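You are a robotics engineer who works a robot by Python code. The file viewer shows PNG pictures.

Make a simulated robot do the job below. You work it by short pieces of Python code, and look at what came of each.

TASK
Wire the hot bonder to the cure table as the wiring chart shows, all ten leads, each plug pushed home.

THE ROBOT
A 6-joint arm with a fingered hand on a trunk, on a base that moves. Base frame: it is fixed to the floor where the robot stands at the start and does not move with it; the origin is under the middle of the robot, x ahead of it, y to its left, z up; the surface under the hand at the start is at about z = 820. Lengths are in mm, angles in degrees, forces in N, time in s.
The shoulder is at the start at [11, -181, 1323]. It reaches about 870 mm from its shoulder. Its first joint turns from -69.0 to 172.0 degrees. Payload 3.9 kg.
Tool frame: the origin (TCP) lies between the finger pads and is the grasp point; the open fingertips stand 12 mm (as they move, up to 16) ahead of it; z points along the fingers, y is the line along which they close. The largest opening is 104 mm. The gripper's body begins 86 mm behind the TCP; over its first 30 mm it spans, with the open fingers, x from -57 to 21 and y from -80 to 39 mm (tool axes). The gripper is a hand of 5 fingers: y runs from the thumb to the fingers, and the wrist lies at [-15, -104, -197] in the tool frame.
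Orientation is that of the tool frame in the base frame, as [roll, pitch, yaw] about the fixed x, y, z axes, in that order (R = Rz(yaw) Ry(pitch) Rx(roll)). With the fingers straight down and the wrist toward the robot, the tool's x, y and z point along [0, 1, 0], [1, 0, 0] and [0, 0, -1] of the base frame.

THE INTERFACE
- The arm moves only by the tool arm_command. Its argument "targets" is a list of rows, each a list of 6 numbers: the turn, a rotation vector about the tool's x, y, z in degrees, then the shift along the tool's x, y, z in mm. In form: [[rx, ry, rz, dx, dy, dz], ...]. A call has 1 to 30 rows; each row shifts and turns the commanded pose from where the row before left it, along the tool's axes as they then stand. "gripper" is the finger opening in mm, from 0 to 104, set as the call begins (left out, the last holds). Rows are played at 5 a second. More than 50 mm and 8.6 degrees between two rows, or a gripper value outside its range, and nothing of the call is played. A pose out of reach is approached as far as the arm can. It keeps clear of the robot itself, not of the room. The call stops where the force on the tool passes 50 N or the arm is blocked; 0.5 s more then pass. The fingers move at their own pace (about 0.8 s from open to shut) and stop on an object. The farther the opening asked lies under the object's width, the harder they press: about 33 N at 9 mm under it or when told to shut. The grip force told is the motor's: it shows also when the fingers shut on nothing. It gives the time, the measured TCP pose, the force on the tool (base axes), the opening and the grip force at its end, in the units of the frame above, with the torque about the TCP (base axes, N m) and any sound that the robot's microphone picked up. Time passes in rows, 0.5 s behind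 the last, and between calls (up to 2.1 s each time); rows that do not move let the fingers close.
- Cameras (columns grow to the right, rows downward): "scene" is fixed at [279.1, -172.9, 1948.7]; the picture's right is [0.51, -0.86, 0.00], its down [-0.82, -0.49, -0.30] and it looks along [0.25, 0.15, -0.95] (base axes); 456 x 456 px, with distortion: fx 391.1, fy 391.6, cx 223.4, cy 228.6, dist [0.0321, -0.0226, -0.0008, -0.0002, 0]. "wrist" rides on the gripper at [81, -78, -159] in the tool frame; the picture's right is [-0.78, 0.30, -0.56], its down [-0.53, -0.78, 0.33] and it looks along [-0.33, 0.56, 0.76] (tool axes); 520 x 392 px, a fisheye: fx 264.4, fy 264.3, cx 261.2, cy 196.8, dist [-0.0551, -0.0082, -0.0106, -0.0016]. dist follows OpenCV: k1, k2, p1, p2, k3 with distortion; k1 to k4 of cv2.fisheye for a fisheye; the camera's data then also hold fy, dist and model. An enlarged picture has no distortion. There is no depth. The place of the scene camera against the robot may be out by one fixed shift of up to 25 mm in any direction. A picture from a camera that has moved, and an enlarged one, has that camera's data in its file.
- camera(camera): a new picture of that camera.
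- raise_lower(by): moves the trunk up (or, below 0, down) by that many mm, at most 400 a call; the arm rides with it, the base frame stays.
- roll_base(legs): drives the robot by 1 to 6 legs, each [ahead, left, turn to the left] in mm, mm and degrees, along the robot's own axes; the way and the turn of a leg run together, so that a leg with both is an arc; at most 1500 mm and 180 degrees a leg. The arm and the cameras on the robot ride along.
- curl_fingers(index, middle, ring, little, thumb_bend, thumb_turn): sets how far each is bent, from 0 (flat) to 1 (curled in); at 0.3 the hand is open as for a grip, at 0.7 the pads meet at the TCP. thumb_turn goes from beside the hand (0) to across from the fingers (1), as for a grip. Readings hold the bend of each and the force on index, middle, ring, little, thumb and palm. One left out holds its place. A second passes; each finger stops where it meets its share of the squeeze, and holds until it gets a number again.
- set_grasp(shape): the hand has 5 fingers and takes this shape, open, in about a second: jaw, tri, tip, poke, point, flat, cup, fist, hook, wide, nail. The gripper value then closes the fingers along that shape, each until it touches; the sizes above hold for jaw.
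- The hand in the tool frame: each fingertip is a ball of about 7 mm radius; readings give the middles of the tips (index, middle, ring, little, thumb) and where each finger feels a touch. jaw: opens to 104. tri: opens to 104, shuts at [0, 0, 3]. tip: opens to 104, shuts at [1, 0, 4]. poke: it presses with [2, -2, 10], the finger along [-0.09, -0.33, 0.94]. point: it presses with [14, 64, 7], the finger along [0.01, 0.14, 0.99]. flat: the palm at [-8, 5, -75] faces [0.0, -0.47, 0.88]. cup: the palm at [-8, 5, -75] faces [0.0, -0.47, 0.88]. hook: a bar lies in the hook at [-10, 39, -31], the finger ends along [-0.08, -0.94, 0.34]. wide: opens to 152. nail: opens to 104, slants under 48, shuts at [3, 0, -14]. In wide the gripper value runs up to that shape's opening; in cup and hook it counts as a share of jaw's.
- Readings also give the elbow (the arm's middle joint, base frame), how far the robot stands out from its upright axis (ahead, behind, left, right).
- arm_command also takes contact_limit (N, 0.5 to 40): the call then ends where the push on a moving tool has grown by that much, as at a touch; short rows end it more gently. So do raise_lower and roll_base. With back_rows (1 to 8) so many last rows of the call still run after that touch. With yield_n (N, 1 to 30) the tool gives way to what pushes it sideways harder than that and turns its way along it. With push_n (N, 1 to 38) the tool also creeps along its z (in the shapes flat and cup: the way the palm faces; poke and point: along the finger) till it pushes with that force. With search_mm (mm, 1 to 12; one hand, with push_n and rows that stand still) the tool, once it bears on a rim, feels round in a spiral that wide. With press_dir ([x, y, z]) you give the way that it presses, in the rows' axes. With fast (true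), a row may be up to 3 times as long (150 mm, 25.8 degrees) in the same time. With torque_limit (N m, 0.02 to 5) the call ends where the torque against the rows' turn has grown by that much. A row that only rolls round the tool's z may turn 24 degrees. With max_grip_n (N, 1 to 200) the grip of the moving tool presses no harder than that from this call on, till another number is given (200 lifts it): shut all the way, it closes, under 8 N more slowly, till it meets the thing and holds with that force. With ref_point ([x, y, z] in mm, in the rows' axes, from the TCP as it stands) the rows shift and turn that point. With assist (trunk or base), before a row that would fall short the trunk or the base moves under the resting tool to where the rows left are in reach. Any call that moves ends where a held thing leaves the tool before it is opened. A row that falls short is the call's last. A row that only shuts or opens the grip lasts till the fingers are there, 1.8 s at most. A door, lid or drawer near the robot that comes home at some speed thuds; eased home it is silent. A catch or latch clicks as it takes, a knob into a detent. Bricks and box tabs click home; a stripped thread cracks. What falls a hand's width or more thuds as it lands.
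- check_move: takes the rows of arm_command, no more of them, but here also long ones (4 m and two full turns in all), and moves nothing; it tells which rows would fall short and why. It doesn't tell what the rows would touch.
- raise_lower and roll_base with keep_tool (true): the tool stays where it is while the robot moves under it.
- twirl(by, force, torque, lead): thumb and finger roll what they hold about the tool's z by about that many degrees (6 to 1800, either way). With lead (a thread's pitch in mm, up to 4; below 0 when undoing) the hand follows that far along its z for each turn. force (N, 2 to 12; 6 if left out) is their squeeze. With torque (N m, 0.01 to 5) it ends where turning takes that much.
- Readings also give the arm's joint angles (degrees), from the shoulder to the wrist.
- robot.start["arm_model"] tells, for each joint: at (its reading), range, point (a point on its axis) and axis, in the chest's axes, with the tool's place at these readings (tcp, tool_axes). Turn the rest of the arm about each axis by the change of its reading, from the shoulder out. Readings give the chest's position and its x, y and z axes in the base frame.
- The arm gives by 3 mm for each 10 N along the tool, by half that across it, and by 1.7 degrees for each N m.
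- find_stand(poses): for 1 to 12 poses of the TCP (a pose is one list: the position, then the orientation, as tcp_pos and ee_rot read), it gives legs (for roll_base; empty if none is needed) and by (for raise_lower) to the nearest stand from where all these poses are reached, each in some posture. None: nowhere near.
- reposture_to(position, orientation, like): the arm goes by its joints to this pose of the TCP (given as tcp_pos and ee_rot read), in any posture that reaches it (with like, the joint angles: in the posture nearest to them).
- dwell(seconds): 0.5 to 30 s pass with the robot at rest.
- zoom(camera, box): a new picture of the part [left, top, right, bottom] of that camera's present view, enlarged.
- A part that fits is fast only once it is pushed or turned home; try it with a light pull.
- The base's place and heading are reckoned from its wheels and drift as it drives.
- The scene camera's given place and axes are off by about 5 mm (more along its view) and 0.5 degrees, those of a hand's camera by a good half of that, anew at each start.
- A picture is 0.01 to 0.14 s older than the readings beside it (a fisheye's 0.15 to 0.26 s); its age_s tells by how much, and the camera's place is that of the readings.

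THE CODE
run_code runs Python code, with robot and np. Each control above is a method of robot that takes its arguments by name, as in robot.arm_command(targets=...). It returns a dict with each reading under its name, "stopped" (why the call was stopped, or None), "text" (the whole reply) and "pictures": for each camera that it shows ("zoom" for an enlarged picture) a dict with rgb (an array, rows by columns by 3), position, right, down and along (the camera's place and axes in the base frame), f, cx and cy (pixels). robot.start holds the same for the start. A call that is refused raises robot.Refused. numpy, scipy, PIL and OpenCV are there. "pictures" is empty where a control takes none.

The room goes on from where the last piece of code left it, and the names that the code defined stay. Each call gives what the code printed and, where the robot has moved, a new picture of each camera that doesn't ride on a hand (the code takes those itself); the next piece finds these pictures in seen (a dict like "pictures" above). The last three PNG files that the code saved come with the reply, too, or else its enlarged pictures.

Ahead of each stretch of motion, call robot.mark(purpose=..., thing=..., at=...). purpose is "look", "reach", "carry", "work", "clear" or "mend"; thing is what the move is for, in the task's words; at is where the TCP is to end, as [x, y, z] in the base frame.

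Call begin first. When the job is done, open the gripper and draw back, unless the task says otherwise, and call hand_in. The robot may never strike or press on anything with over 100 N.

Request:
begin()

```text
The code runs in /workdir/runs/start0.
t: 0.0
tcp_pos: [464.1, -357.6, 1066.2]
ee_rot: [180.0, 0.0, 90.0]
wrist_force: [-0.9, 0.1, -1.0]
moment: [-0.02, -0.02, -0.03]
width: 103.5
gripper_force: 0.1
shape: jaw
bend: [0.3, 0.3, 0.3, 0.3, 0.3, 0.97]
finger forces: [0.0, 0.0, 0.0, 0.0, 0.0, 0.0]
fingertips: [[5.5, 58.2, 3.4], [-12.1, 59.2, 4.1], [-27.5, 59.1, -0.2], [-44.0, 56.8, -19.3], [0.1, -59.5, 1.7]]
joint angles: [14.4, 40.7, 0.0, 121.5, 36.9, -92.1, 19.8]
elbow: [101.5, -397.2, 1089.4]
trunk travel left (down, up): [-425.0, 32.0]
robot x, y, heading: [-0.5, 1.2, -0.1]
stands out: [540.0, 284.0, 284.0, 477.0]
chest position: [-26.9, -4.5, 1322.7]
chest axes: [[1.0, 0.0, -0.004], [0.0, 1.0, 0.0033], [0.004, -0.0033, 1.0]]
at 0 s; pictures: scene
```

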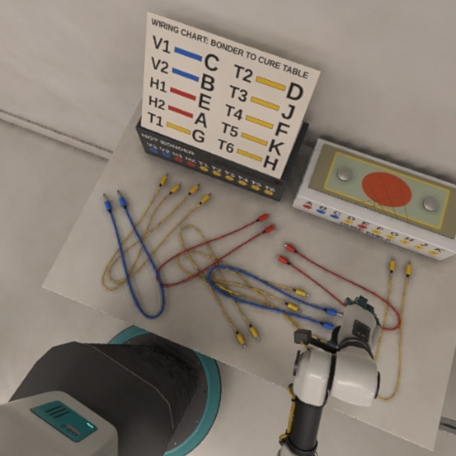

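```python
import json, time
from PIL import Image
print(robot.start.keys())
for k,v in robot.start.items():
    if k!='pictures': print(k, v)
p=robot.start['pictures']
for k,v in p.items():
    print(k,{a:b for a,b in v.items() if a!='rgb'})
z=robot.zoom(camera='scene',box=[130,0,330,200])
print({a:b for a,b in z['pictures']['zoom'].items() if a!='rgb'}, z['pictures']['zoom']['rgb'].shape)
z=robot.zoom(camera='scene',box=[280,110,456,286])
z=robot.zoom(camera='scene',box=[80,150,320,390])
```

```text
dict_keys(['stopped', 'text', 't', 'tcp_pos', 'ee_rot', 'wrist_force', 'moment', 'width', 'gripper_force', 'shape', 'bend', 'finger forces', 'fingertips', 'joint angles', 'elbow', 'trunk travel left (down, up)', 'robot x, y, heading', 'stands out', 'chest position', 'chest axes', 'pictures', 'arm_model'])
stopped None
text t: 0.0
tcp_pos: [464.1, -357.6, 1066.2]
ee_rot: [180.0, 0.0, 90.0]
wrist_force: [-0.9, 0.1, -1.0]
moment: [-0.02, -0.02, -0.03]
width: 103.5
gripper_force: 0.1
shape: jaw
bend: [0.3, 0.3, 0.3, 0.3, 0.3, 0.97]
finger forces: [0.0, 0.0, 0.0, 0.0, 0.0, 0.0]
fingertips: [[5.5, 58.2, 3.4], [-12.1, 59.2, 4.1], [-27.5, 59.1, -0.2], [-44.0, 56.8, -19.3], [0.1, -59.5, 1.7]]
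joint angles: [14.4, 40.7, 0.0, 121.5, 36.9, -92.1, 19.8]
elbow: [101.5, -397.2, 1089.4]
trunk travel left (down, up): [-425.0, 32.0]
robot x, y, heading: [-0.5, 1.2, -0.1]
stands out: [540.0, 284.0, 284.0, 477.0]
chest position: [-26.9, -4.5, 1322.7]
chest axes: [[1.0, 0.0, -0.004], [0.0, 1.0, 0.0033], [0.004, -0.0033, 1.0]]
t 0.0
tcp_pos [464.1, -357.6, 1066.2]
ee_rot [180.0, 0.0, 90.0]
wrist_force [-0.9, 0.1, -1.0]
moment [-0.02, -0.02, -0.03]
width 103.5
gripper_force 0.1
shape jaw
bend [0.3, 0.3, 0.3, 0.3, 0.3, 0.97]
finger forces [0.0, 0.0, 0.0, 0.0, 0.0, 0.0]
fingertips [[5.5, 58.2, 3.4], [-12.1, 59.2, 4.1], [-27.5, 59.1, -0.2], [-44.0, 56.8, -19.3], [0.1, -59.5, 1.7]]
joint angles [14.4, 40.7, 0.0, 121.5, 36.9, -92.1, 19.8]
elbow [101.5, -397.2, 1089.4]
trunk travel left (down, up) [-425.0, 32.0]
robot x, y, heading [-0.5, 1.2, -0.1]
stands out [540.0, 284.0, 284.0, 477.0]
chest position [-26.9, -4.5, 1322.7]
chest axes [[1.0, 0.0, -0.004], [0.0, 1.0, 0.0033], [0.004, -0.0033, 1.0]]
arm_model {'at': [14.44, 40.67, 0.0, 121.5, 36.87, -92.08, 19.84], 'range': [[-66.0, 170.0], [-23.0, 147.0], [0.0, 0.0], [2.0, 144.0], [-164.0, 164.0], [-115.0, 115.0], [-172.0, 172.0]], 'point': [[39.3, -107.2, 1.4], [39.3, -176.9, 1.7], [58.1, -241.9, -71.0], [131.0, -393.4, -233.2], [221.4, -376.8, -190.2], [387.8, -364.2, -54.5], [421.1, -364.5, -98.3]], 'axis': [[0.0, -1.0, 0.0033], [-0.9683, -0.0008, -0.2498], [0.0, 0.0, 0.0], [-0.1628, -0.7563, 0.6336], [0.7266, 0.3425, 0.5955], [0.2702, -0.9395, 0.2106], [0.6048, -0.0046, -0.7964]], 'slides': [False, False, False, False, False, False, False], 'tcp': [493.0, -350.4, -251.4], 'tool_axes': [[0.0001, 1.0, -0.0056], [1.0, -0.0001, 0.0037], [0.0037, -0.0056, -1.0]]}
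scene {'position': array([ 279.1, -172.9, 1948.7]), 'right': array([ 0.5103, -0.86  ,  0.    ]), 'down': array([-0.8213, -0.4874, -0.2965]), 'along': array([ 0.2549,  0.1513, -0.955 ]), 'f': 391.1, 'cx': 223.4, 'cy': 228.6, 'fy': 391.6, 'dist': array([ 0.0321, -0.0226, -0.0008, -0.0002,  0.    ]), 'model': 'radial', 'age_s': 0.104}
wrist {'position': array([ 386.4, -276.8, 1224.5]), 'right': array([ 0.2964, -0.7761,  0.5567]), 'down': array([-0.7768, -0.5349, -0.3322]), 'along': array([ 0.5556, -0.334 , -0.7614]), 'f': 264.4, 'cx': 261.2, 'cy': 196.8, 'fy': 264.3, 'dist': array([-0.0551, -0.0082, -0.0106, -0.0016]), 'model': 'fisheye', 'age_s': 0.202}
{'position': array([ 279.1, -172.9, 1948.7]), 'right': array([ 0.5103, -0.86  ,  0.    ]), 'down': array([-0.8213, -0.4874, -0.2965]), 'along': array([ 0.2549,  0.1513, -0.955 ]), 'f': 893.7, 'cx': 212.8, 'cy': 518.8, 'age_s': 0.104} (456, 456, 3)
at 0 s; pictures: 002_zoom.png, 003_zoom.png, 004_zoom.png
```

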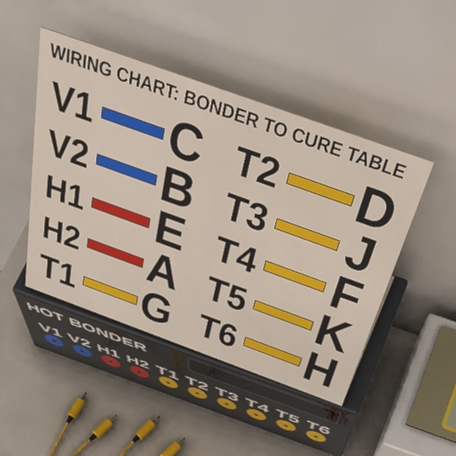

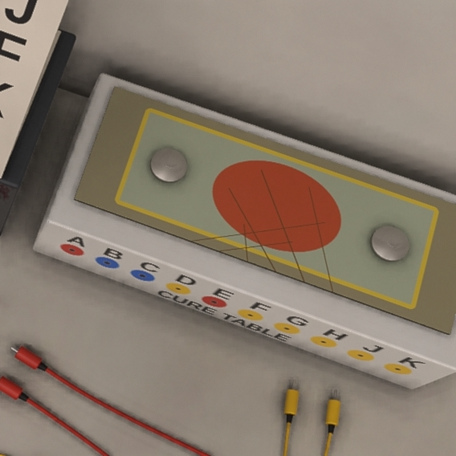

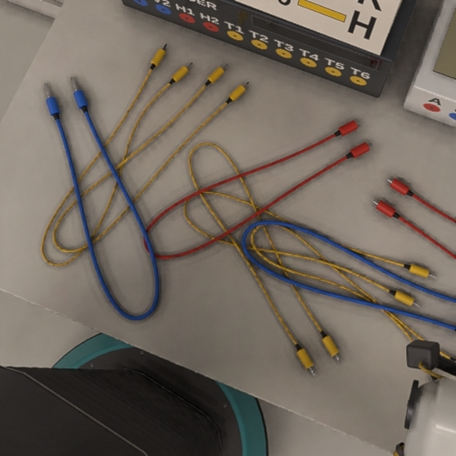

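```python
import os
print(os.getcwd(), os.listdir('.'))
w=robot.camera(camera='wrist')
print(w['text'])
W=w['pictures']['wrist']
Image.fromarray(W['rgb']).resize((1040,784),Image.LANCZOS).save('w.png')
s=robot.camera(camera='scene')['pictures']['scene']
Image.fromarray(s['rgb']).resize((1140,1140),Image.LANCZOS).save('s.png')
```

```text
/workdir/runs/start0 ['now.json', '.link', '.new', '.mark', '.shown', 'printed.txt', 'pics']
taken
at 0 s; pictures: w.png, s.png
```

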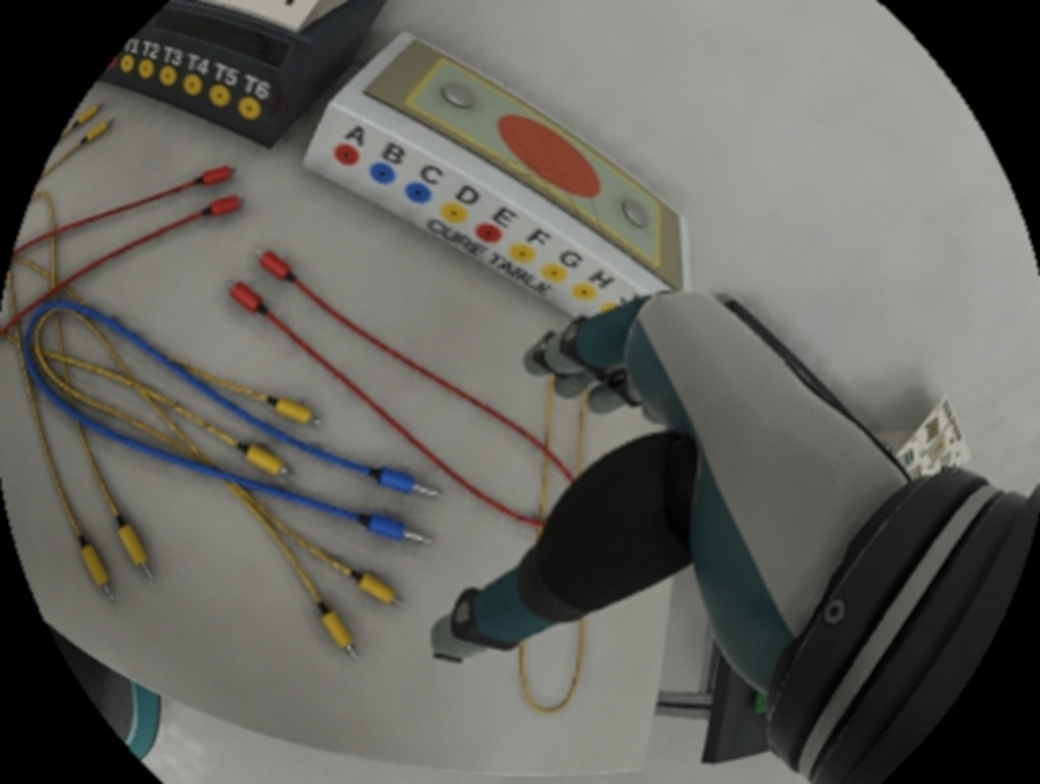

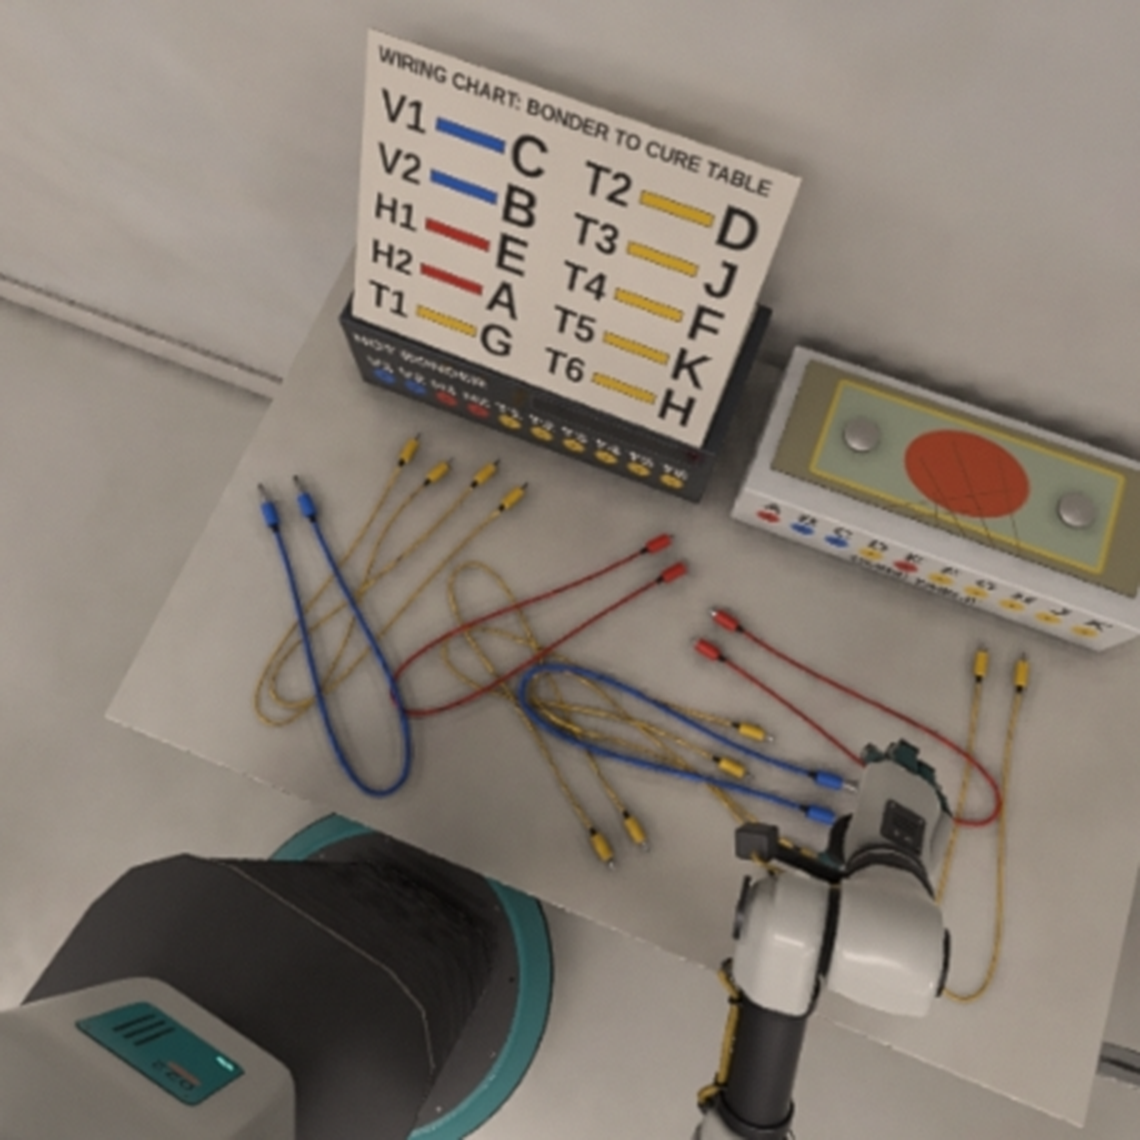

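```python
import cv2
from scipy.spatial.transform import Rotation as Rot
lib = r'''
import numpy as np, cv2
from PIL import Image, ImageDraw
from scipy.spatial.transform import Rotation as Rot
def camR(c):
    R=np.array([c['right'],c['down'],c['along']],float)
    u,s,vt=np.linalg.svd(R); return u@vt
def proj(c,P):
    P=np.asarray(P,float); sh=P.shape[:-1]; P=P.reshape(-1,3)
    q=(P-np.asarray(c['position']))@camR(c).T
    fx=c['f']; fy=c.get('fy',fx); m=c.get('model')
    if m=='fisheye':
        r=np.hypot(q[:,0],q[:,1])+1e-12; th=np.arctan2(r,q[:,2]); k=c['dist']
        td=th*(1+k[0]*th**2+k[1]*th**4+k[2]*th**6+k[3]*th**8)
        x=q[:,0]/r*td; y=q[:,1]/r*td
    else:
        x=q[:,0]/q[:,2]; y=q[:,1]/q[:,2]
        if m=='radial':
            k1,k2,p1,p2,k3=c['dist']; r2=x*x+y*y; g=1+k1*r2+k2*r2**2+k3*r2**3
            x,y=x*g+2*p1*x*y+p2*(r2+2*x*x), y*g+p1*(r2+2*y*y)+2*p2*x*y
    return np.stack([fx*x+c['cx'],fy*y+c['cy']],-1).reshape(sh+(2,))
def ray(c,uv):
    uv=np.asarray(uv,float); sh=uv.shape[:-1]; uv=uv.reshape(-1,2)
    fx=c['f']; fy=c.get('fy',fx); m=c.get('model')
    x=(uv[:,0]-c['cx'])/fx; y=(uv[:,1]-c['cy'])/fy
    if m=='fisheye':
        td=np.hypot(x,y)+1e-12; th=td.copy(); k=c['dist']
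        for i in range(20):
            f=th*(1+k[0]*th**2+k[1]*th**4+k[2]*th**6+k[3]*th**8)-td
            d=1+3*k[0]*th**2+5*k[1]*th**4+7*k[2]*th**6+9*k[3]*th**8
            th=th-f/d
        q=np.stack([x/td*np.sin(th),y/td*np.sin(th),np.cos(th)],-1)
    else:
        if m=='radial':
            k1,k2,p1,p2,k3=c['dist']; x0,y0=x.copy(),y.copy()
            for i in range(20):
                r2=x*x+y*y; g=1+k1*r2+k2*r2**2+k3*r2**3
                x,y=(x0-2*p1*x*y-p2*(r2+2*x*x))/g,(y0-p1*(r2+2*y*y)-2*p2*x*y)/g
        q=np.stack([x,y,np.ones_like(x)],-1); q/=np.linalg.norm(q,axis=1,keepdims=True)
    return (q@camR(c)).reshape(sh+(3,))
def hitz(c,uv,z):
    d=ray(c,uv); o=np.asarray(c['position'],float)
    return o+d*((z-o[2])/d[...,2])[...,None]
def hitplane(c,uv,p0,n):
    d=ray(c,uv); o=np.asarray(c['position'],float)
    return o+d*(((np.asarray(p0)-o)@n)/(d@n))[...,None]
def tri(obs):
    A=np.zeros((3,3)); b=np.zeros(3); L=[]
    for c,uv in obs:
        d=ray(c,uv); M=np.eye(3)-np.outer(d,d); A+=M; b+=M@np.asarray(c['position']); L.append((M,np.asarray(c['position'])))
    p=np.linalg.solve(A,b)
    return p,[float(np.linalg.norm(M@(p-o))) for M,o in L]
def warp(cams,P):
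    out=np.zeros(P.shape[:2]+(3,),np.float32); wt=np.zeros(P.shape[:2],np.float32)
    for c in cams:
        uv=proj(c,P).astype(np.float32); h,w=c['rgb'].shape[:2]
        front=((P-np.asarray(c['position']))@np.asarray(c['along']))>1
        m=np.minimum(np.minimum(uv[...,0],w-1-uv[...,0]),np.minimum(uv[...,1],h-1-uv[...,1]))
        m=np.clip(m,0,15)*front
        if m.max()<=0: continue
        im=cv2.remap(c['rgb'],uv[...,0],uv[...,1],cv2.INTER_CUBIC).astype(np.float32)
        out+=im*m[...,None]; wt+=m
    return np.clip(out/np.maximum(wt,1e-6)[...,None],0,255).astype(np.uint8)
def ortho(cams,x0,x1,y0,y1,z,s=1.0,grid=50,gain=1.0):
    # picture up = +x, picture left = +y
    xs=x1-np.arange(int((x1-x0)*s))/s; ys=y1-np.arange(int((y1-y0)*s))/s
    X,Y=np.meshgrid(xs,ys,indexing='ij'); P=np.stack([X,Y,np.full_like(X,z)],-1)
    a=warp(cams,P); a=np.clip(a.astype(np.float32)*gain,0,255).astype(np.uint8)
    im=Image.fromarray(a)
    if grid:
        d=ImageDraw.Draw(im)
        for x in range(int(np.ceil(x0/grid)*grid),int(x1)+1,grid):
            d.text((2,(x1-x)*s-5),str(x),fill=(0,0,0))
            for y in range(int(np.ceil(y0/grid)*grid),int(y1)+1,grid):
                u,v=(y1-y)*s,(x1-x)*s
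                d.line([u-2,v,u+2,v],fill=(0,140,0)); d.line([u,v-2,u,v+2],fill=(0,140,0))
        for y in range(int(np.ceil(y0/grid)*grid),int(y1)+1,grid):
            d.text(((y1-y)*s-10,2),str(y),fill=(0,0,0))
    return im
'''
open('lib.py','w').write(lib)
exec(lib)
def zoom(cam,box):
    return robot.zoom(camera=cam,box=[float(b) for b in box])['pictures']['zoom']
def mosaic(u0,u1,v0,v1,size=80,step=70):
    L=[]
    for v in list(range(v0,v1-size,step))+[v1-size]:
        for u in list(range(u0,u1-size,step))+[u1-size]:
            L.append(zoom('scene',[u,v,u+size,v+size]))
    return L
t=time.time()
M0=mosaic(36,456,100,456)
print(len(M0),time.time()-t)
ortho(M0,200,900,-650,450,826,s=1.4,gain=1.3).save('o.png')
```

```text
30 22.824105739593506
at 0 s; pictures: o.png
```

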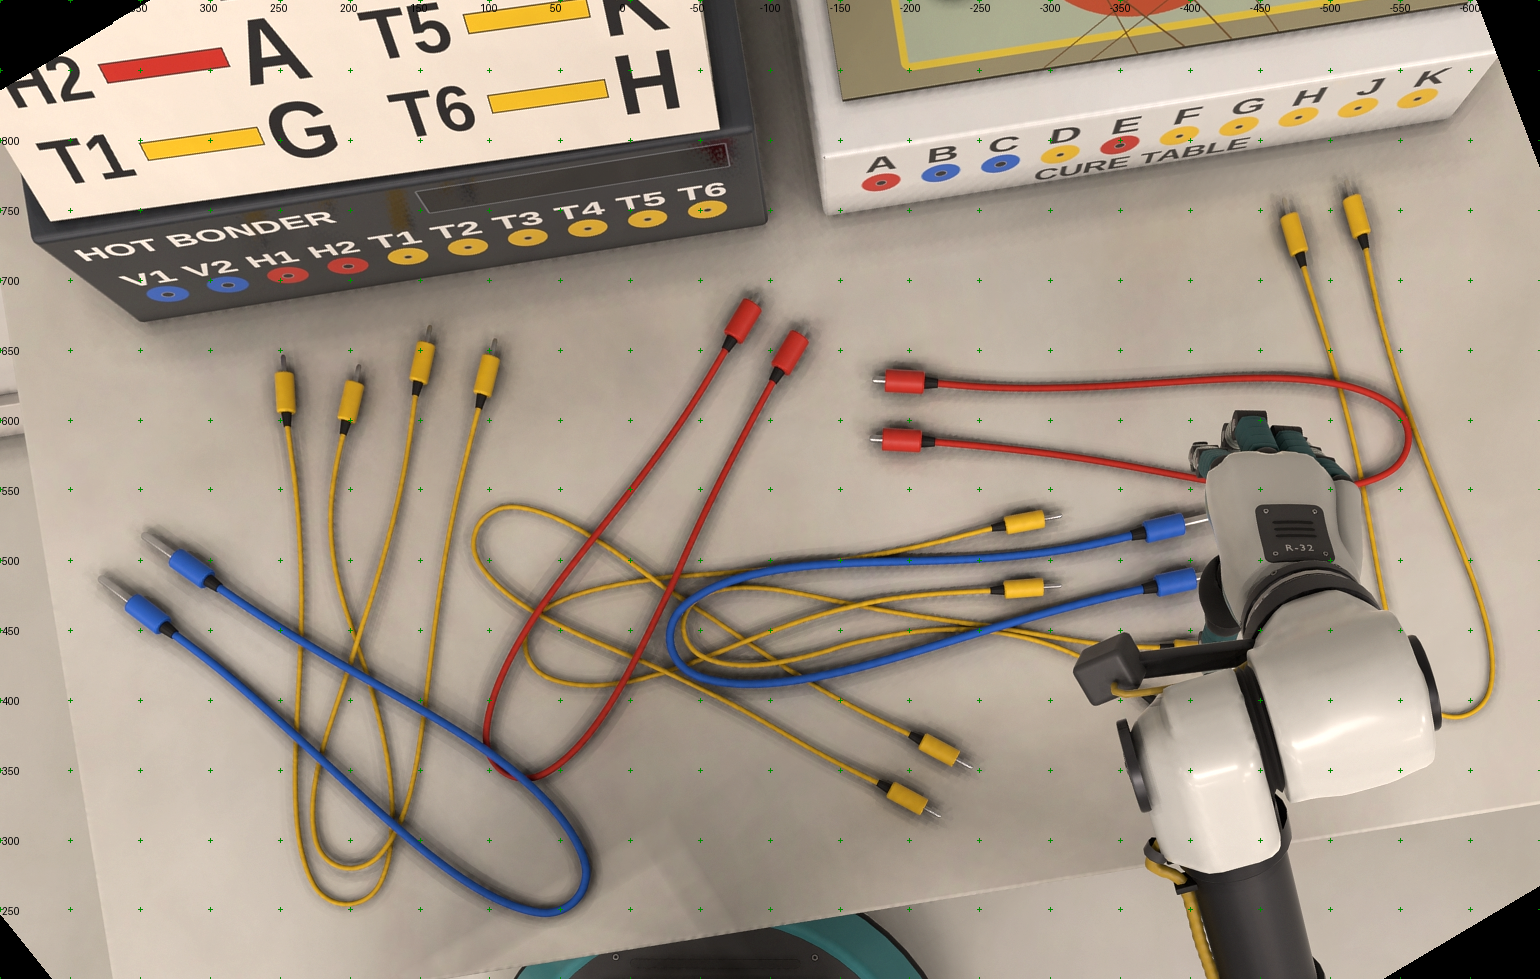

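```python
def wmosaic(u0,u1,v0,v1,size=100,step=85):
    L=[]
    for v in list(range(v0,v1-size,step))+[v1-size]:
        for u in list(range(u0,u1-size,step))+[u1-size]:
            try: L.append(zoom('wrist',[u,v,u+size,v+size]))
            except robot.Refused as e: print(u,v,e)
    return L
t=time.time()
W0=wmosaic(0,360,0,370)
print(len(W0),time.time()-t)
print({a:b for a,b in W0[5].items() if a!='rgb'},W0[5]['rgb'].shape)
ortho(W0,200,900,-650,450,826,s=1.4,gain=1.3).save('o.png')
a=zoom('wrist',[40,0,170,100]); Image.fromarray(a['rgb']).resize((a['rgb'].shape[1]*2,a['rgb'].shape[0]*2),Image.LANCZOS).save('a.png')
b=zoom('wrist',[145,40,275,150]); Image.fromarray(b['rgb']).resize((b['rgb'].shape[1]*2,b['rgb'].shape[0]*2),Image.LANCZOS).save('b.png')
```

```text
25 24.761017560958862
{'position': array([ 386.4, -276.8, 1224.5]), 'right': array([ 0.2964, -0.7761,  0.5567]), 'down': array([-0.7768, -0.5349, -0.3322]), 'along': array([ 0.5556, -0.334 , -0.7614]), 'f': 248.7, 'cx': 533.0, 'cy': 533.0, 'age_s': 0.202} (520, 520, 3)
at 0 s; pictures: o.png, a.png, b.png
```

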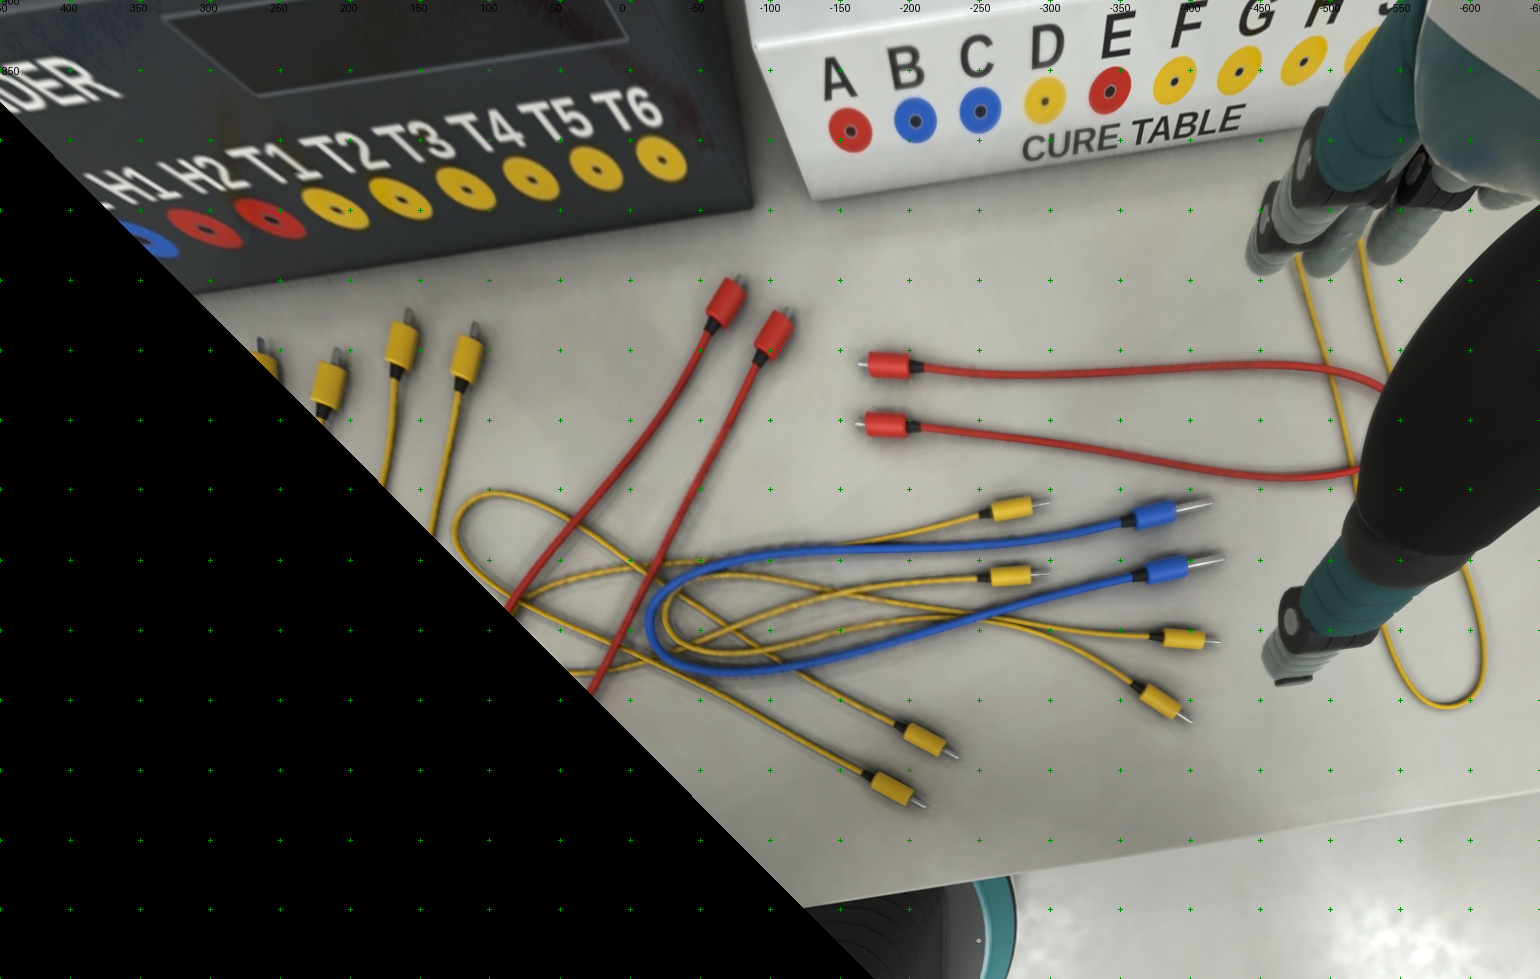

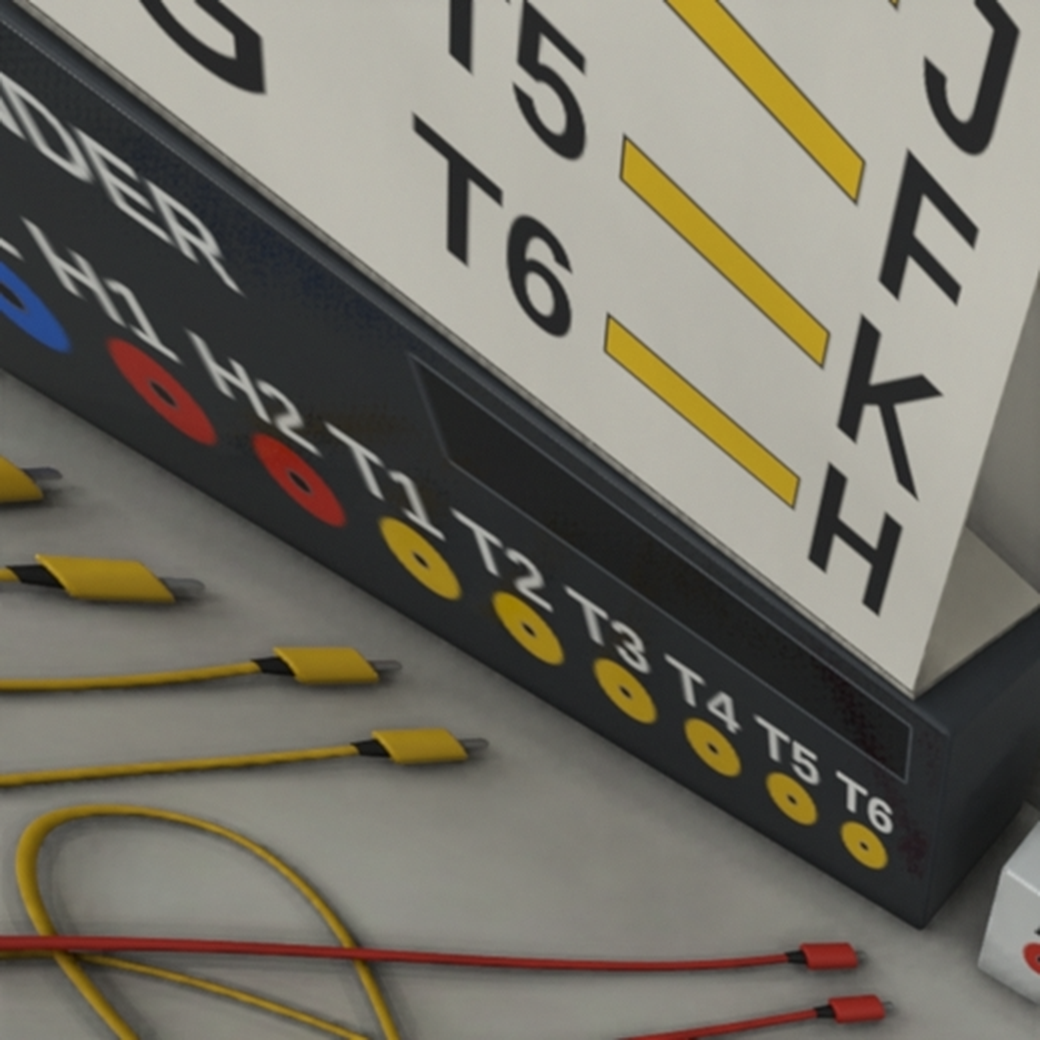

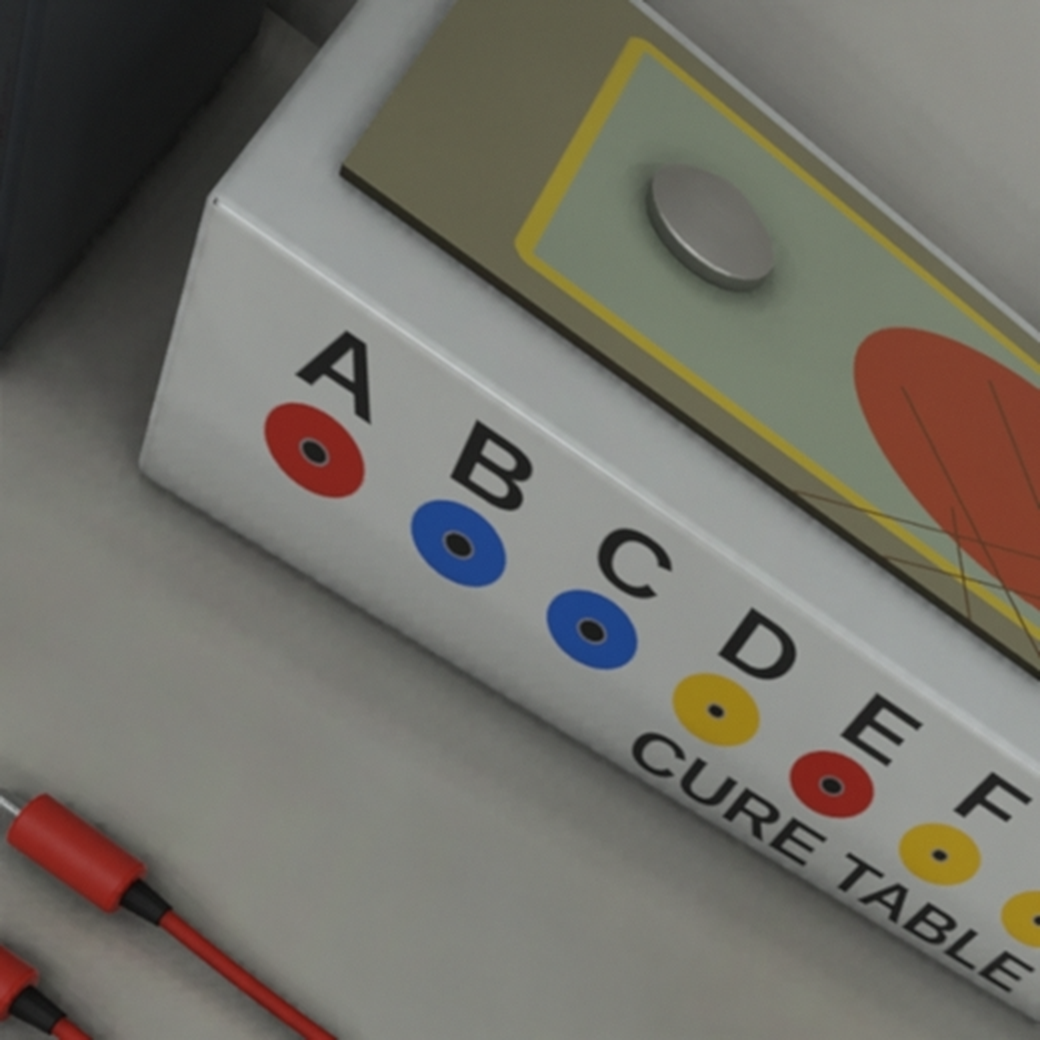

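```python
from scipy.optimize import least_squares
from scipy import ndimage as ndi
def colmask(a,col):
    hsv=cv2.cvtColor(a,cv2.COLOR_RGB2HSV); h,s,v=[hsv[...,i].astype(int) for i in range(3)]
    if col=='y': return (h>15)&(h<35)&(s>120)&(v>60)
    if col=='r': return ((h<9)|(h>170))&(s>110)&(v>45)
    if col=='b': return (h>100)&(h<125)&(s>100)&(v>45)
def blob(cams,P0,col,z,R=26,s=4,openr=0):
    n=int(2*R*s); xs=P0[0]+R-np.arange(n)/s; ys=P0[1]+R-np.arange(n)/s
    X,Y=np.meshgrid(xs,ys,indexing='ij'); P=np.stack([X,Y,np.full_like(X,z)],-1)
    a=warp(cams,P); m=ndi.binary_fill_holes(colmask(a,col))
    if openr:
        k=cv2.getStructuringElement(cv2.MORPH_ELLIPSE,(int(2*openr*s)|1,)*2); m=cv2.morphologyEx(m.astype(np.uint8),cv2.MORPH_OPEN,k)>0
    lab,nl=ndi.label(m)
    best=min(range(1,nl+1),key=lambda i:np.linalg.norm(P[lab==i].mean(0)[:2]-P0[:2])+(100 if (lab==i).sum()<60*s*s else 0))
    return P[lab==best].mean(0),(lab==best).sum()/s/s
def o2p(u,v,z=826): return np.array([900-v/1.4,450-u/1.4,z])
sockS={'V1':(168,294),'V2':(228,285),'H1':(288,275),'H2':(348,266),'T1':(408,257),'T2':(468,247),'T3':(528,238),'T4':(588,228),'T5':(648,219),'T6':(708,209),
'A':(881,183),'B':(941,173),'C':(1000,164),'D':(1060,154),'E':(1120,145),'F':(1179,136),'G':(1239,126),'H':(1298,117),'J':(1358,108),'K':(1417,99)}
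scol=dict(V1='b',V2='b',H1='r',H2='r',T1='y',T2='y',T3='y',T4='y',T5='y',T6='y',A='r',B='b',C='b',D='y',E='r',F='y',G='y',H='y',J='y',K='y')
sockW={'H2':(270,219),'T1':(336,209),'T2':(401,199),'T3':(466,189),'T4':(531,179),'T5':(597,169),'T6':(661,160),'A':(850,131),'B':(915,121),'C':(980,111),'D':(1045,101),'E':(1110,91),'F':(1174,81),'G':(1239,71),'H':(1303,61)}
bS={k:blob(M0,o2p(*v),scol[k],826)[0] for k,v in sockS.items()}
bW={k:blob(W0,o2p(*v),scol[k],826,R=30)[0] for k,v in sockW.items()}
plS={'r1':((743,319),'r'),'r2':((790,352),'r'),'r3':((904,381),'r'),'r4':((902,440),'r'),'y1':((422,363),'y'),'y2':((487,375),'y'),'y3':((1024,522),'y'),'y4':((1024,588),'y'),'y5':((938,750),'y'),'y6':((907,798),'y'),'b1':((1163,527),'b'),'b2':((1175,583),'b')}
plW={'r1':(727,300),'r2':(774,334),'r3':(888,365),'r4':(886,424),'y1':(401,345),'y2':(467,357),'y3':(1011,508),'y4':(1010,576),'y5':(924,739),'y6':(891,788),'b1':(1155,515),'b2':(1166,569)}
for k in plS:
    bS[k]=blob(M0,o2p(*plS[k][0]),plS[k][1],826,openr=4.5)[0]; bW[k]=blob(W0,o2p(*plW[k]),plS[k][1],826,openr=4.5)[0]
    print(k,np.round(bS[k],1),np.round(bW[k]-bS[k],1))
cS=np.array(M0[0]['position']); cW=np.array(W0[0]['position'])
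def unit(v): v=np.asarray(v,float); return v/np.linalg.norm(v)
def res(p,show=False):
    d=p[:3]; Rr=Rot.from_rotvec(np.radians(p[3:6])); zt=p[6]
    r=[]
    for k in bW:
        a=Rr.apply(unit(bS[k]-cS)); b=unit(bW[k]-cW)
        if k in plS:
            z=zt+(7 if k[0]=='y' else 8.3)
            pa=cS+d+a*(z-cS[2]-d[2])/a[2]; pb=cW+b*(z-cW[2])/b[2]
            r+=list((pa-pb)[:2]/0.5)
            if show: print(k,np.round(pb,1),np.round(pa-pb,1))
        else:
            n=unit(np.cross(a,b)); e=(cS+d-cW)@n; r.append(e/0.3)
            A=np.stack([a,-b],1); st=np.linalg.lstsq(A,cW-cS-d,rcond=None)[0]
            if show: print(k,np.round(cW+b*st[1],1),round(e,2))
    r+=list(d/15)+list(p[3:6]/0.5)+[(zt-820)/5]
    return r
sol=least_squares(res,[0,0,0,0,0,0,820]); print(sol.x); res(sol.x,True);
```

```text
r1 [671.8 -80.8 826. ] [12.4 12.2  0. ]
r2 [ 649.  -114.4  826. ] [12.  11.7  0. ]
r3 [ 627.8 -196.1  826. ] [11.5 11.2  0. ]
r4 [ 586. -194.  826.] [10.8 11.4  0. ]
y1 [642.1 148.4 826. ] [11.7 14.8  0. ]
y2 [632.7 102.5 826. ] [11.5 14.2  0. ]
y3 [ 527.5 -281.9  826. ] [9.3 9.5 0. ]
y4 [ 480.1 -281.1  826. ] [8.9 9.5 0. ]
y5 [ 364.6 -220.3  826. ] [ 7.7 10.5  0. ]
y6 [ 330.1 -197.6  826. ] [ 7.2 11.1  0. ]
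b1 [ 523.2 -381.9  826. ] [9.5 7.1 0. ]
b2 [ 484.6 -390.1  826. ] [8.9 6.7 0. ]
[ 8.84028344e+00  1.60475363e+01  9.61585937e+00 -2.85344746e-01
  8.66517485e-02 -1.92203803e-01  8.23087405e+02]
H2 [704.8 198.7 870.1] -0.05
T1 [711.4 157.4 869.6] 0.0
T2 [717.9 116.  869.6] -0.04
T3 [724.4  74.7 869.3] -0.03
T4 [730.9  33.2 869.3] -0.05
T5 [737.3  -8.2 869.2] -0.05
T6 [743.8 -49.6 869.1] -0.04
A [ 762.7 -169.8  868.2] -0.02
B [ 769.2 -211.3  868. ] -0.09
C [ 775.7 -252.7  868. ] -0.06
D [ 782.1 -294.1  867.9] -0.0
E [ 788.6 -335.6  867.8] -0.08
F [ 795.1 -377.   867.7] -0.04
G [ 801.5 -418.5  867.6] -0.05
H [ 808.  -459.8  867.6] -0.02
r1 [680.1 -71.3 831.4] [ 0.2 -0.   0. ]
r2 [ 657.3 -105.   831.4] [0.1 0.  0. ]
r3 [ 635.9 -186.1  831.4] [ 0.2 -0.8  0. ]
r4 [ 594.  -183.9  831.4] [ 0.1 -0.8  0. ]
y1 [651.1 158.7 830.1] [ 0.3 -0.1  0. ]
y2 [641.5 112.6 830.1] [0.4 0.  0. ]
y3 [ 535.3 -272.5  830.1] [ 0.3 -0.4  0. ]
y4 [ 487.9 -271.6  830.1] [-0.  -0.3  0. ]
y5 [ 372.5 -210.5  830.1] [-0.4  0.1  0. ]
y6 [ 337.8 -187.5  830.1] [-0.4 -0.   0. ]
b1 [ 530.7 -373.4  831.4] [-0.1  0.3  0. ]
b2 [ 492.1 -381.9  831.4] [-0.2  0.6 -0. ]
at 0 s; pictures: none, as the robot has not moved
```

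```python
kin=r'''
AM=robot.start['arm_model']
J=[0,1,3,4,5,6]
Q0=np.array(AM['at'])[J]; QLO=np.array([AM['range'][j][0] for j in J]); QHI=np.array([AM['range'][j][1] for j in J])
AX=np.array([np.array(AM['axis'][j])/np.linalg.norm(AM['axis'][j]) for j in J]); PT=np.array([AM['point'][j] for j in J],float)
T0=np.eye(4); u_,s_,v_=np.linalg.svd(np.array(AM['tool_axes']).T); T0[:3,:3]=u_@v_; T0[:3,3]=AM['tcp']
KX=[np.array([[0,-a[2],a[1]],[a[2],0,-a[0]],[-a[1],a[0],0]]) for a in AX]; KX2=[k@k for k in KX]
I3=np.eye(3)
def fk(q,full=False):
    R=I3; p=np.zeros(3); ax=[]; pt=[]
    for i in range(6):
        ax.append(R@AX[i]); pt.append(R@PT[i]+p)
        a=np.radians(q[i]-Q0[i]); r=I3+np.sin(a)*KX[i]+(1-np.cos(a))*KX2[i]
        p=R@(PT[i]-r@PT[i])+p; R=R@r
    T=np.eye(4); T[:3,:3]=R@T0[:3,:3]; T[:3,3]=R@T0[:3,3]+p
    return (T,np.array(ax),np.array(pt)) if full else T
def rvec(R):
    return cv2.Rodrigues(R)[0].ravel()
def ik(T,q,it=60,lim=True):
    q=np.array(q,float)
    for k in range(it):
        Tc,ax,pt=fk(q,True)
        e=np.r_[T[:3,3]-Tc[:3,3],200*rvec(T[:3,:3]@Tc[:3,:3].T)]
        n=np.linalg.norm(e)
        if n<0.05: break
        Jm=np.vstack([np.cross(ax,Tc[:3,3]-pt).T,200*ax.T])
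        dq=np.degrees(Jm.T@np.linalg.solve(Jm@Jm.T+min(400,n*2+1)*np.eye(6),e))
        m=np.abs(dq).max()
        if m>25: dq*=25/m
        q=q+dq
        if lim: q=np.clip(q,QLO,QHI)
    return q,n
def ik_all(T,n=30,seed=0):
    rng=np.random.default_rng(seed); S=[]
    for i in range(n):
        q,e=ik(T,rng.uniform(QLO,QHI) if i else Q0)
        if e<0.1 and not any(np.abs(q-s).max()<2 for s in S): S.append(q)
    return S
def mk(R,p):
    T=np.eye(4); T[:3,:3]=R; T[:3,3]=p; return T
def Rz(a): return Rot.from_euler('z',a,degrees=True).as_matrix()
def Ry(a): return Rot.from_euler('y',a,degrees=True).as_matrix()
def Rx(a): return Rot.from_euler('x',a,degrees=True).as_matrix()
def pose(r): return mk(Rot.from_euler('xyz',r['ee_rot'],degrees=True).as_matrix(),r['tcp_pos'])
def chest(r):
    u_,s_,v_=np.linalg.svd(np.array(r['chest axes']).T); return mk(u_@v_,r['chest position'])
def aspose(T): return [float(x) for x in T[:3,3]]+[float(x) for x in Rot.from_matrix(T[:3,:3]).as_euler('xyz',degrees=True)]
def gripR(head,tilt,fam='A'):
    # the pin points along heading; the fingers lean forward (toward the pin) by tilt
    if fam=='A': R=np.array([[1,0,0],[0,-1,0],[0,0,-1.]]).T
    else: R=np.array([[-1,0,0],[0,1,0],[0,0,-1.]]).T
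    return Rz(head)@Ry(-tilt)@R
def relrow(Ta,Tb):
    D=np.linalg.inv(Ta)@Tb
    return [float(x) for x in np.r_[np.degrees(Rot.from_matrix(D[:3,:3]).as_rotvec()),D[:3,3]]]
'''
open('kin.py','w').write(kin); exec(kin)
np.set_printoptions(precision=1,suppress=True,linewidth=160)
C0=chest(robot.start); print(C0@fk(Q0)); print(pose(robot.start))
Tc,ax,pt=fk(Q0,True); print('axis7 in tool',np.round(Tc[:3,:3].T@ax[5],3).tolist(), 'wrist in tool',Tc[:3,:3].T@(pt[4]-Tc[:3,3]))
T_now=pose(robot.start)
for name,P,h in [('V1',(660,319,869),8.9),('T6',(720,-53,869),8.9),('K',(797,-547,868),8.9),('y5',(372,-210,832),-118),('b1',(530,-373,832),-80),('bl',(470,355,832),55),('r3',(636,-186,832),90)]:
    for fam,tl in (('A',30),('B',45)):
        T=mk(gripR(h,tl,fam),P)
        S=ik_all(np.linalg.inv(C0)@T)
        r=robot.check_move(targets=[relrow(T_now,T)])
        print(name,fam,[s.round().tolist() for s in S]); print('   ',r['text'])
        r=robot.find_stand(poses=[aspose(T)]); print('   ',r['text'])
```

```text
[[   0.     1.    -0.   465.1]
 [   1.    -0.    -0.  -354.1]
 [  -0.    -0.    -1.  1068.2]
 [   0.     0.     0.     1. ]]
[[   0.     1.     0.   464.1]
 [   1.    -0.    -0.  -357.6]
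 [   0.     0.    -1.  1066.2]
 [   0.     0.     0.     1. ]]
axis7 in tool [-0.0, 0.602, 0.799] wrist in tool [ -14.9 -104.5 -197.2]
V1 A []
    would fall short: row 1 (row 1: the arm would meet the robot's body; short by 569.0 mm and 67.0 degrees; no clear posture reaches the last pose from here; it does with the base 0.0 mm ahead and 450.0 to the left and the trunk moved by -150.0; with assist the robot looks for a place from which the rows are in reach)
fingertips at the last pose, as now bent (base frame): [[675.0, 264.0, 870.0], [661.0, 261.0, 861.0], [645.0, 258.0, 855.0], [622.0, 257.0, 864.0], [652.0, 379.0, 868.0]]
    legs: [[-75.0, 375.0, 0.0], [0.0, 0.0, 15.0]]
by: -300.0
V1 B []
    would fall short: row 1 (row 1: the arm would meet the robot's body; short by 524.0 mm and 77.0 degrees; no clear posture reaches the last pose from here; it does with the base 0.0 mm ahead and 200.0 to the left and the trunk moved by -150.0; with assist the robot looks for a place from which the rows are in reach)
fingertips at the last pose, as now bent (base frame): [[649.0, 378.0, 863.0], [661.0, 380.0, 874.0], [670.0, 382.0, 889.0], [668.0, 379.0, 913.0], [670.0, 262.0, 868.0]]
    legs: [[0.0, 75.0, 0.0], [0.0, 0.0, 15.0]]
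by: -300.0
T6 A []
    would fall short: row 1 (row 1: the arm would meet the robot's body; short by 204.0 mm and 39.0 degrees; the last pose is in reach with the trunk moved by -200.0 mm; with assist the robot looks for a place from which the rows are in reach)
fingertips at the last pose, as now bent (base frame): [[735.0, -108.0, 870.0], [721.0, -111.0, 861.0], [705.0, -114.0, 855.0], [682.0, -115.0, 864.0], [712.0, 7.0, 868.0]]
    legs: [[0.0, 0.0, 15.0]]
by: -300.0
T6 B []
    would fall short: row 1 (row 1: the arm is stretched; short by 25.0 mm and 6.0 degrees; the last pose is in reach with the trunk moved by -150.0 mm; with assist the robot looks for a place from which the rows are in reach)
fingertips at the last pose, as now bent (base frame): [[709.0, 5.0, 863.0], [721.0, 8.0, 874.0], [730.0, 10.0, 889.0], [728.0, 7.0, 913.0], [730.0, -110.0, 868.0]]
    legs: [[75.0, 0.0, 0.0]]
by: -200.0
K A []
    would fall short: row 1 (row 1: the arm is stretched; short by 139.0 mm and 28.0 degrees; the last pose is in reach with the trunk moved by -350.0 mm; with assist the robot looks for a place from which the rows are in reach)
fingertips at the last pose, as now bent (base frame): [[812.0, -602.0, 869.0], [798.0, -605.0, 860.0], [782.0, -608.0, 854.0], [759.0, -609.0, 863.0], [789.0, -487.0, 867.0]]
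    legs: [[75.0, -225.0, 0.0]]
by: -300.0
K B []
    would fall short: row 1 (row 1: the arm is stretched; short by 190.0 mm and 47.0 degrees; no clear posture reaches the last pose from here; it does with the base 141.0 mm ahead and -141.0 to the left and the trunk moved by -300.0; with assist the robot looks for a place from which the rows are in reach)
fingertips at the last pose, as now bent (base frame): [[786.0, -489.0, 862.0], [798.0, -486.0, 873.0], [807.0, -484.0, 888.0], [805.0, -487.0, 912.0], [807.0, -604.0, 867.0]]
    legs: [[150.0, -375.0, 0.0]]
by: -200.0
y5 A []
    would fall short: row 1 (row 1: joint 5 at its end (1 is at the shoulder); short by 156.0 mm and 82.0 degrees; no clear posture reaches the last pose from here; it does with the base 141.0 mm ahead and 141.0 to the left and the trunk moved by -150.0; with assist the robot looks for a place from which the rows are in reach)
fingertips at the last pose, as now bent (base frame): [[317.0, -187.0, 833.0], [323.0, -174.0, 824.0], [331.0, -159.0, 819.0], [343.0, -140.0, 828.0], [423.0, -237.0, 831.0]]
    legs: [[0.0, 0.0, 15.0]]
by: -300.0
y5 B [[-3.0, -19.0, 103.0, 109.0, 77.0, -170.0]]
    would fall short: row 1 (row 1: the arm would meet the robot's body; short by 159.0 mm and 29.0 degrees; no clear posture reaches the last pose from here; it does with the base -71.0 mm ahead and 71.0 to the left; it does with the tool turned by [10.0, 19.0, -21.0] degrees about the base axes; with assist the robot looks for a place from which the rows are in reach)
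fingertips at the last pose, as now bent (base frame): [[424.0, -234.0, 826.0], [419.0, -245.0, 838.0], [414.0, -254.0, 852.0], [414.0, -250.0, 876.0], [319.0, -182.0, 831.0]]
    legs: [[0.0, 75.0, 0.0], [0.0, 0.0, 15.0]]
by: 0.0
b1 A []
    would fall short: row 1 (row 1: joint 3, 6 at its end (1 is at the shoulder); short by 29.0 mm and 20.0 degrees; no clear posture reaches the last pose from here; it does with the base 141.0 mm ahead and 141.0 to the left; it does with the tool turned by [5.0, -26.0, 15.0] degrees about the base axes; with assist the robot looks for a place from which the rows are in reach)
fingertips at the last pose, as now bent (base frame): [[474.0, -388.0, 833.0], [470.0, -374.0, 824.0], [467.0, -358.0, 819.0], [465.0, -335.0, 828.0], [588.0, -362.0, 831.0]]
    legs: [[0.0, 0.0, 15.0]]
by: -300.0
b1 B [[11.0, 5.0, 73.0, -37.0, -40.0, -5.0]]
    every row is in reach
fingertips at the last pose, as now bent (base frame): [[586.0, -359.0, 826.0], [590.0, -372.0, 837.0], [591.0, -381.0, 852.0], [589.0, -378.0, 876.0], [472.0, -383.0, 831.0]]
    legs: []
by: -100.0
bl A []
    would fall short: row 1 (row 1: the arm would meet the robot's body; short by 575.0 mm and 35.0 degrees; no clear posture reaches the last pose from here; it does with the base -318.0 mm ahead and 318.0 to the left and the trunk moved by -300.0; with assist the robot looks for a place from which the rows are in reach)
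fingertips at the last pose, as now bent (base frame): [[521.0, 329.0, 833.0], [514.0, 317.0, 824.0], [504.0, 303.0, 819.0], [490.0, 286.0, 827.0], [422.0, 391.0, 831.0]]
    legs: [[-75.0, 225.0, 0.0], [0.0, 0.0, 30.0]]
by: 0.0
bl B []
    would fall short: row 1 (row 1: the arm would meet the robot's body; short by 518.0 mm and 102.0 degrees; no clear posture reaches the last pose from here; it does with the base -141.0 mm ahead and 141.0 to the left and the trunk moved by -300.0; with assist the robot looks for a place from which the rows are in reach)
fingertips at the last pose, as now bent (base frame): [[421.0, 388.0, 826.0], [428.0, 399.0, 838.0], [433.0, 407.0, 852.0], [433.0, 403.0, 876.0], [519.0, 324.0, 831.0]]
    legs: [[0.0, 0.0, 30.0]]
by: -200.0
r3 A [[39.0, 7.0, 47.0, 40.0, -52.0, -8.0], [42.0, 14.0, 23.0, -117.0, 43.0, 144.0]]
    every row is in reach
fingertips at the last pose, as now bent (base frame): [[694.0, -178.0, 833.0], [695.0, -192.0, 824.0], [695.0, -209.0, 819.0], [693.0, -231.0, 827.0], [577.0, -183.0, 831.0]]
    legs: []
by: -200.0
r3 B []
    would fall short: row 1 (row 1: the arm is stretched; short by 133.0 mm and 71.0 degrees; no clear posture reaches the last pose from here; it does with the base 200.0 mm ahead and 0.0 to the left and the trunk moved by -300.0; with assist the robot looks for a place from which the rows are in reach)
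fingertips at the last pose, as now bent (base frame): [[578.0, -187.0, 826.0], [577.0, -174.0, 837.0], [577.0, -165.0, 852.0], [579.0, -167.0, 876.0], [695.0, -183.0, 831.0]]
    legs: [[75.0, -75.0, 0.0], [0.0, 0.0, 30.0]]
by: -300.0
at 0 s; pictures: scene
```

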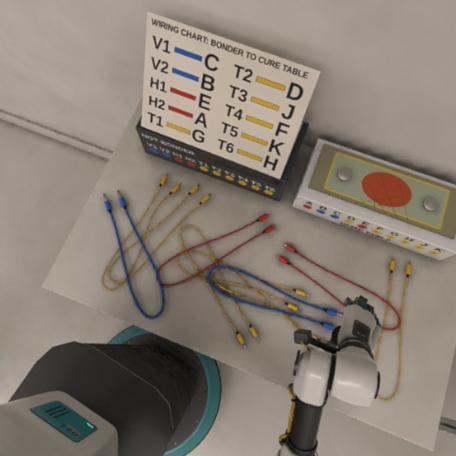

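```python
a=zoom('scene',[0,230,226,456])
im=Image.fromarray(a['rgb']).resize((912,912),Image.LANCZOS)
arr=np.clip((np.array(im)/255.)**0.6*255,0,255).astype(np.uint8); im=Image.fromarray(arr)
d=ImageDraw.Draw(im)
for z in range(0,1400,200):
    for x in (0,150):
        u=proj(a,[x-9,-16,z-9])*2; d.ellipse([u[0]-3,u[1]-3,u[0]+3,u[1]+3],fill=(255,0,0) if x==0 else (0,0,255)); d.text((u[0]+4,u[1]),f'{x},{z}',fill=(255,255,0))
im.save('a.png')
b=zoom('scene',[100,0,400,300]); Image.fromarray(b['rgb']).resize((912,912),Image.LANCZOS).save('b.png')
# corners
for nm,uv in [('tbl near left',(107,716)),('tbl near right',(1085,1123))]:
    print(nm,hitz(s,np.array(uv)/2.5-0.3,814)+[9,16,9])
```

```text
tbl near left [174.9 383.4 823. ]
tbl near right [ 357.8 -742.7  823. ]
at 0 s; pictures: a.png, b.png
```

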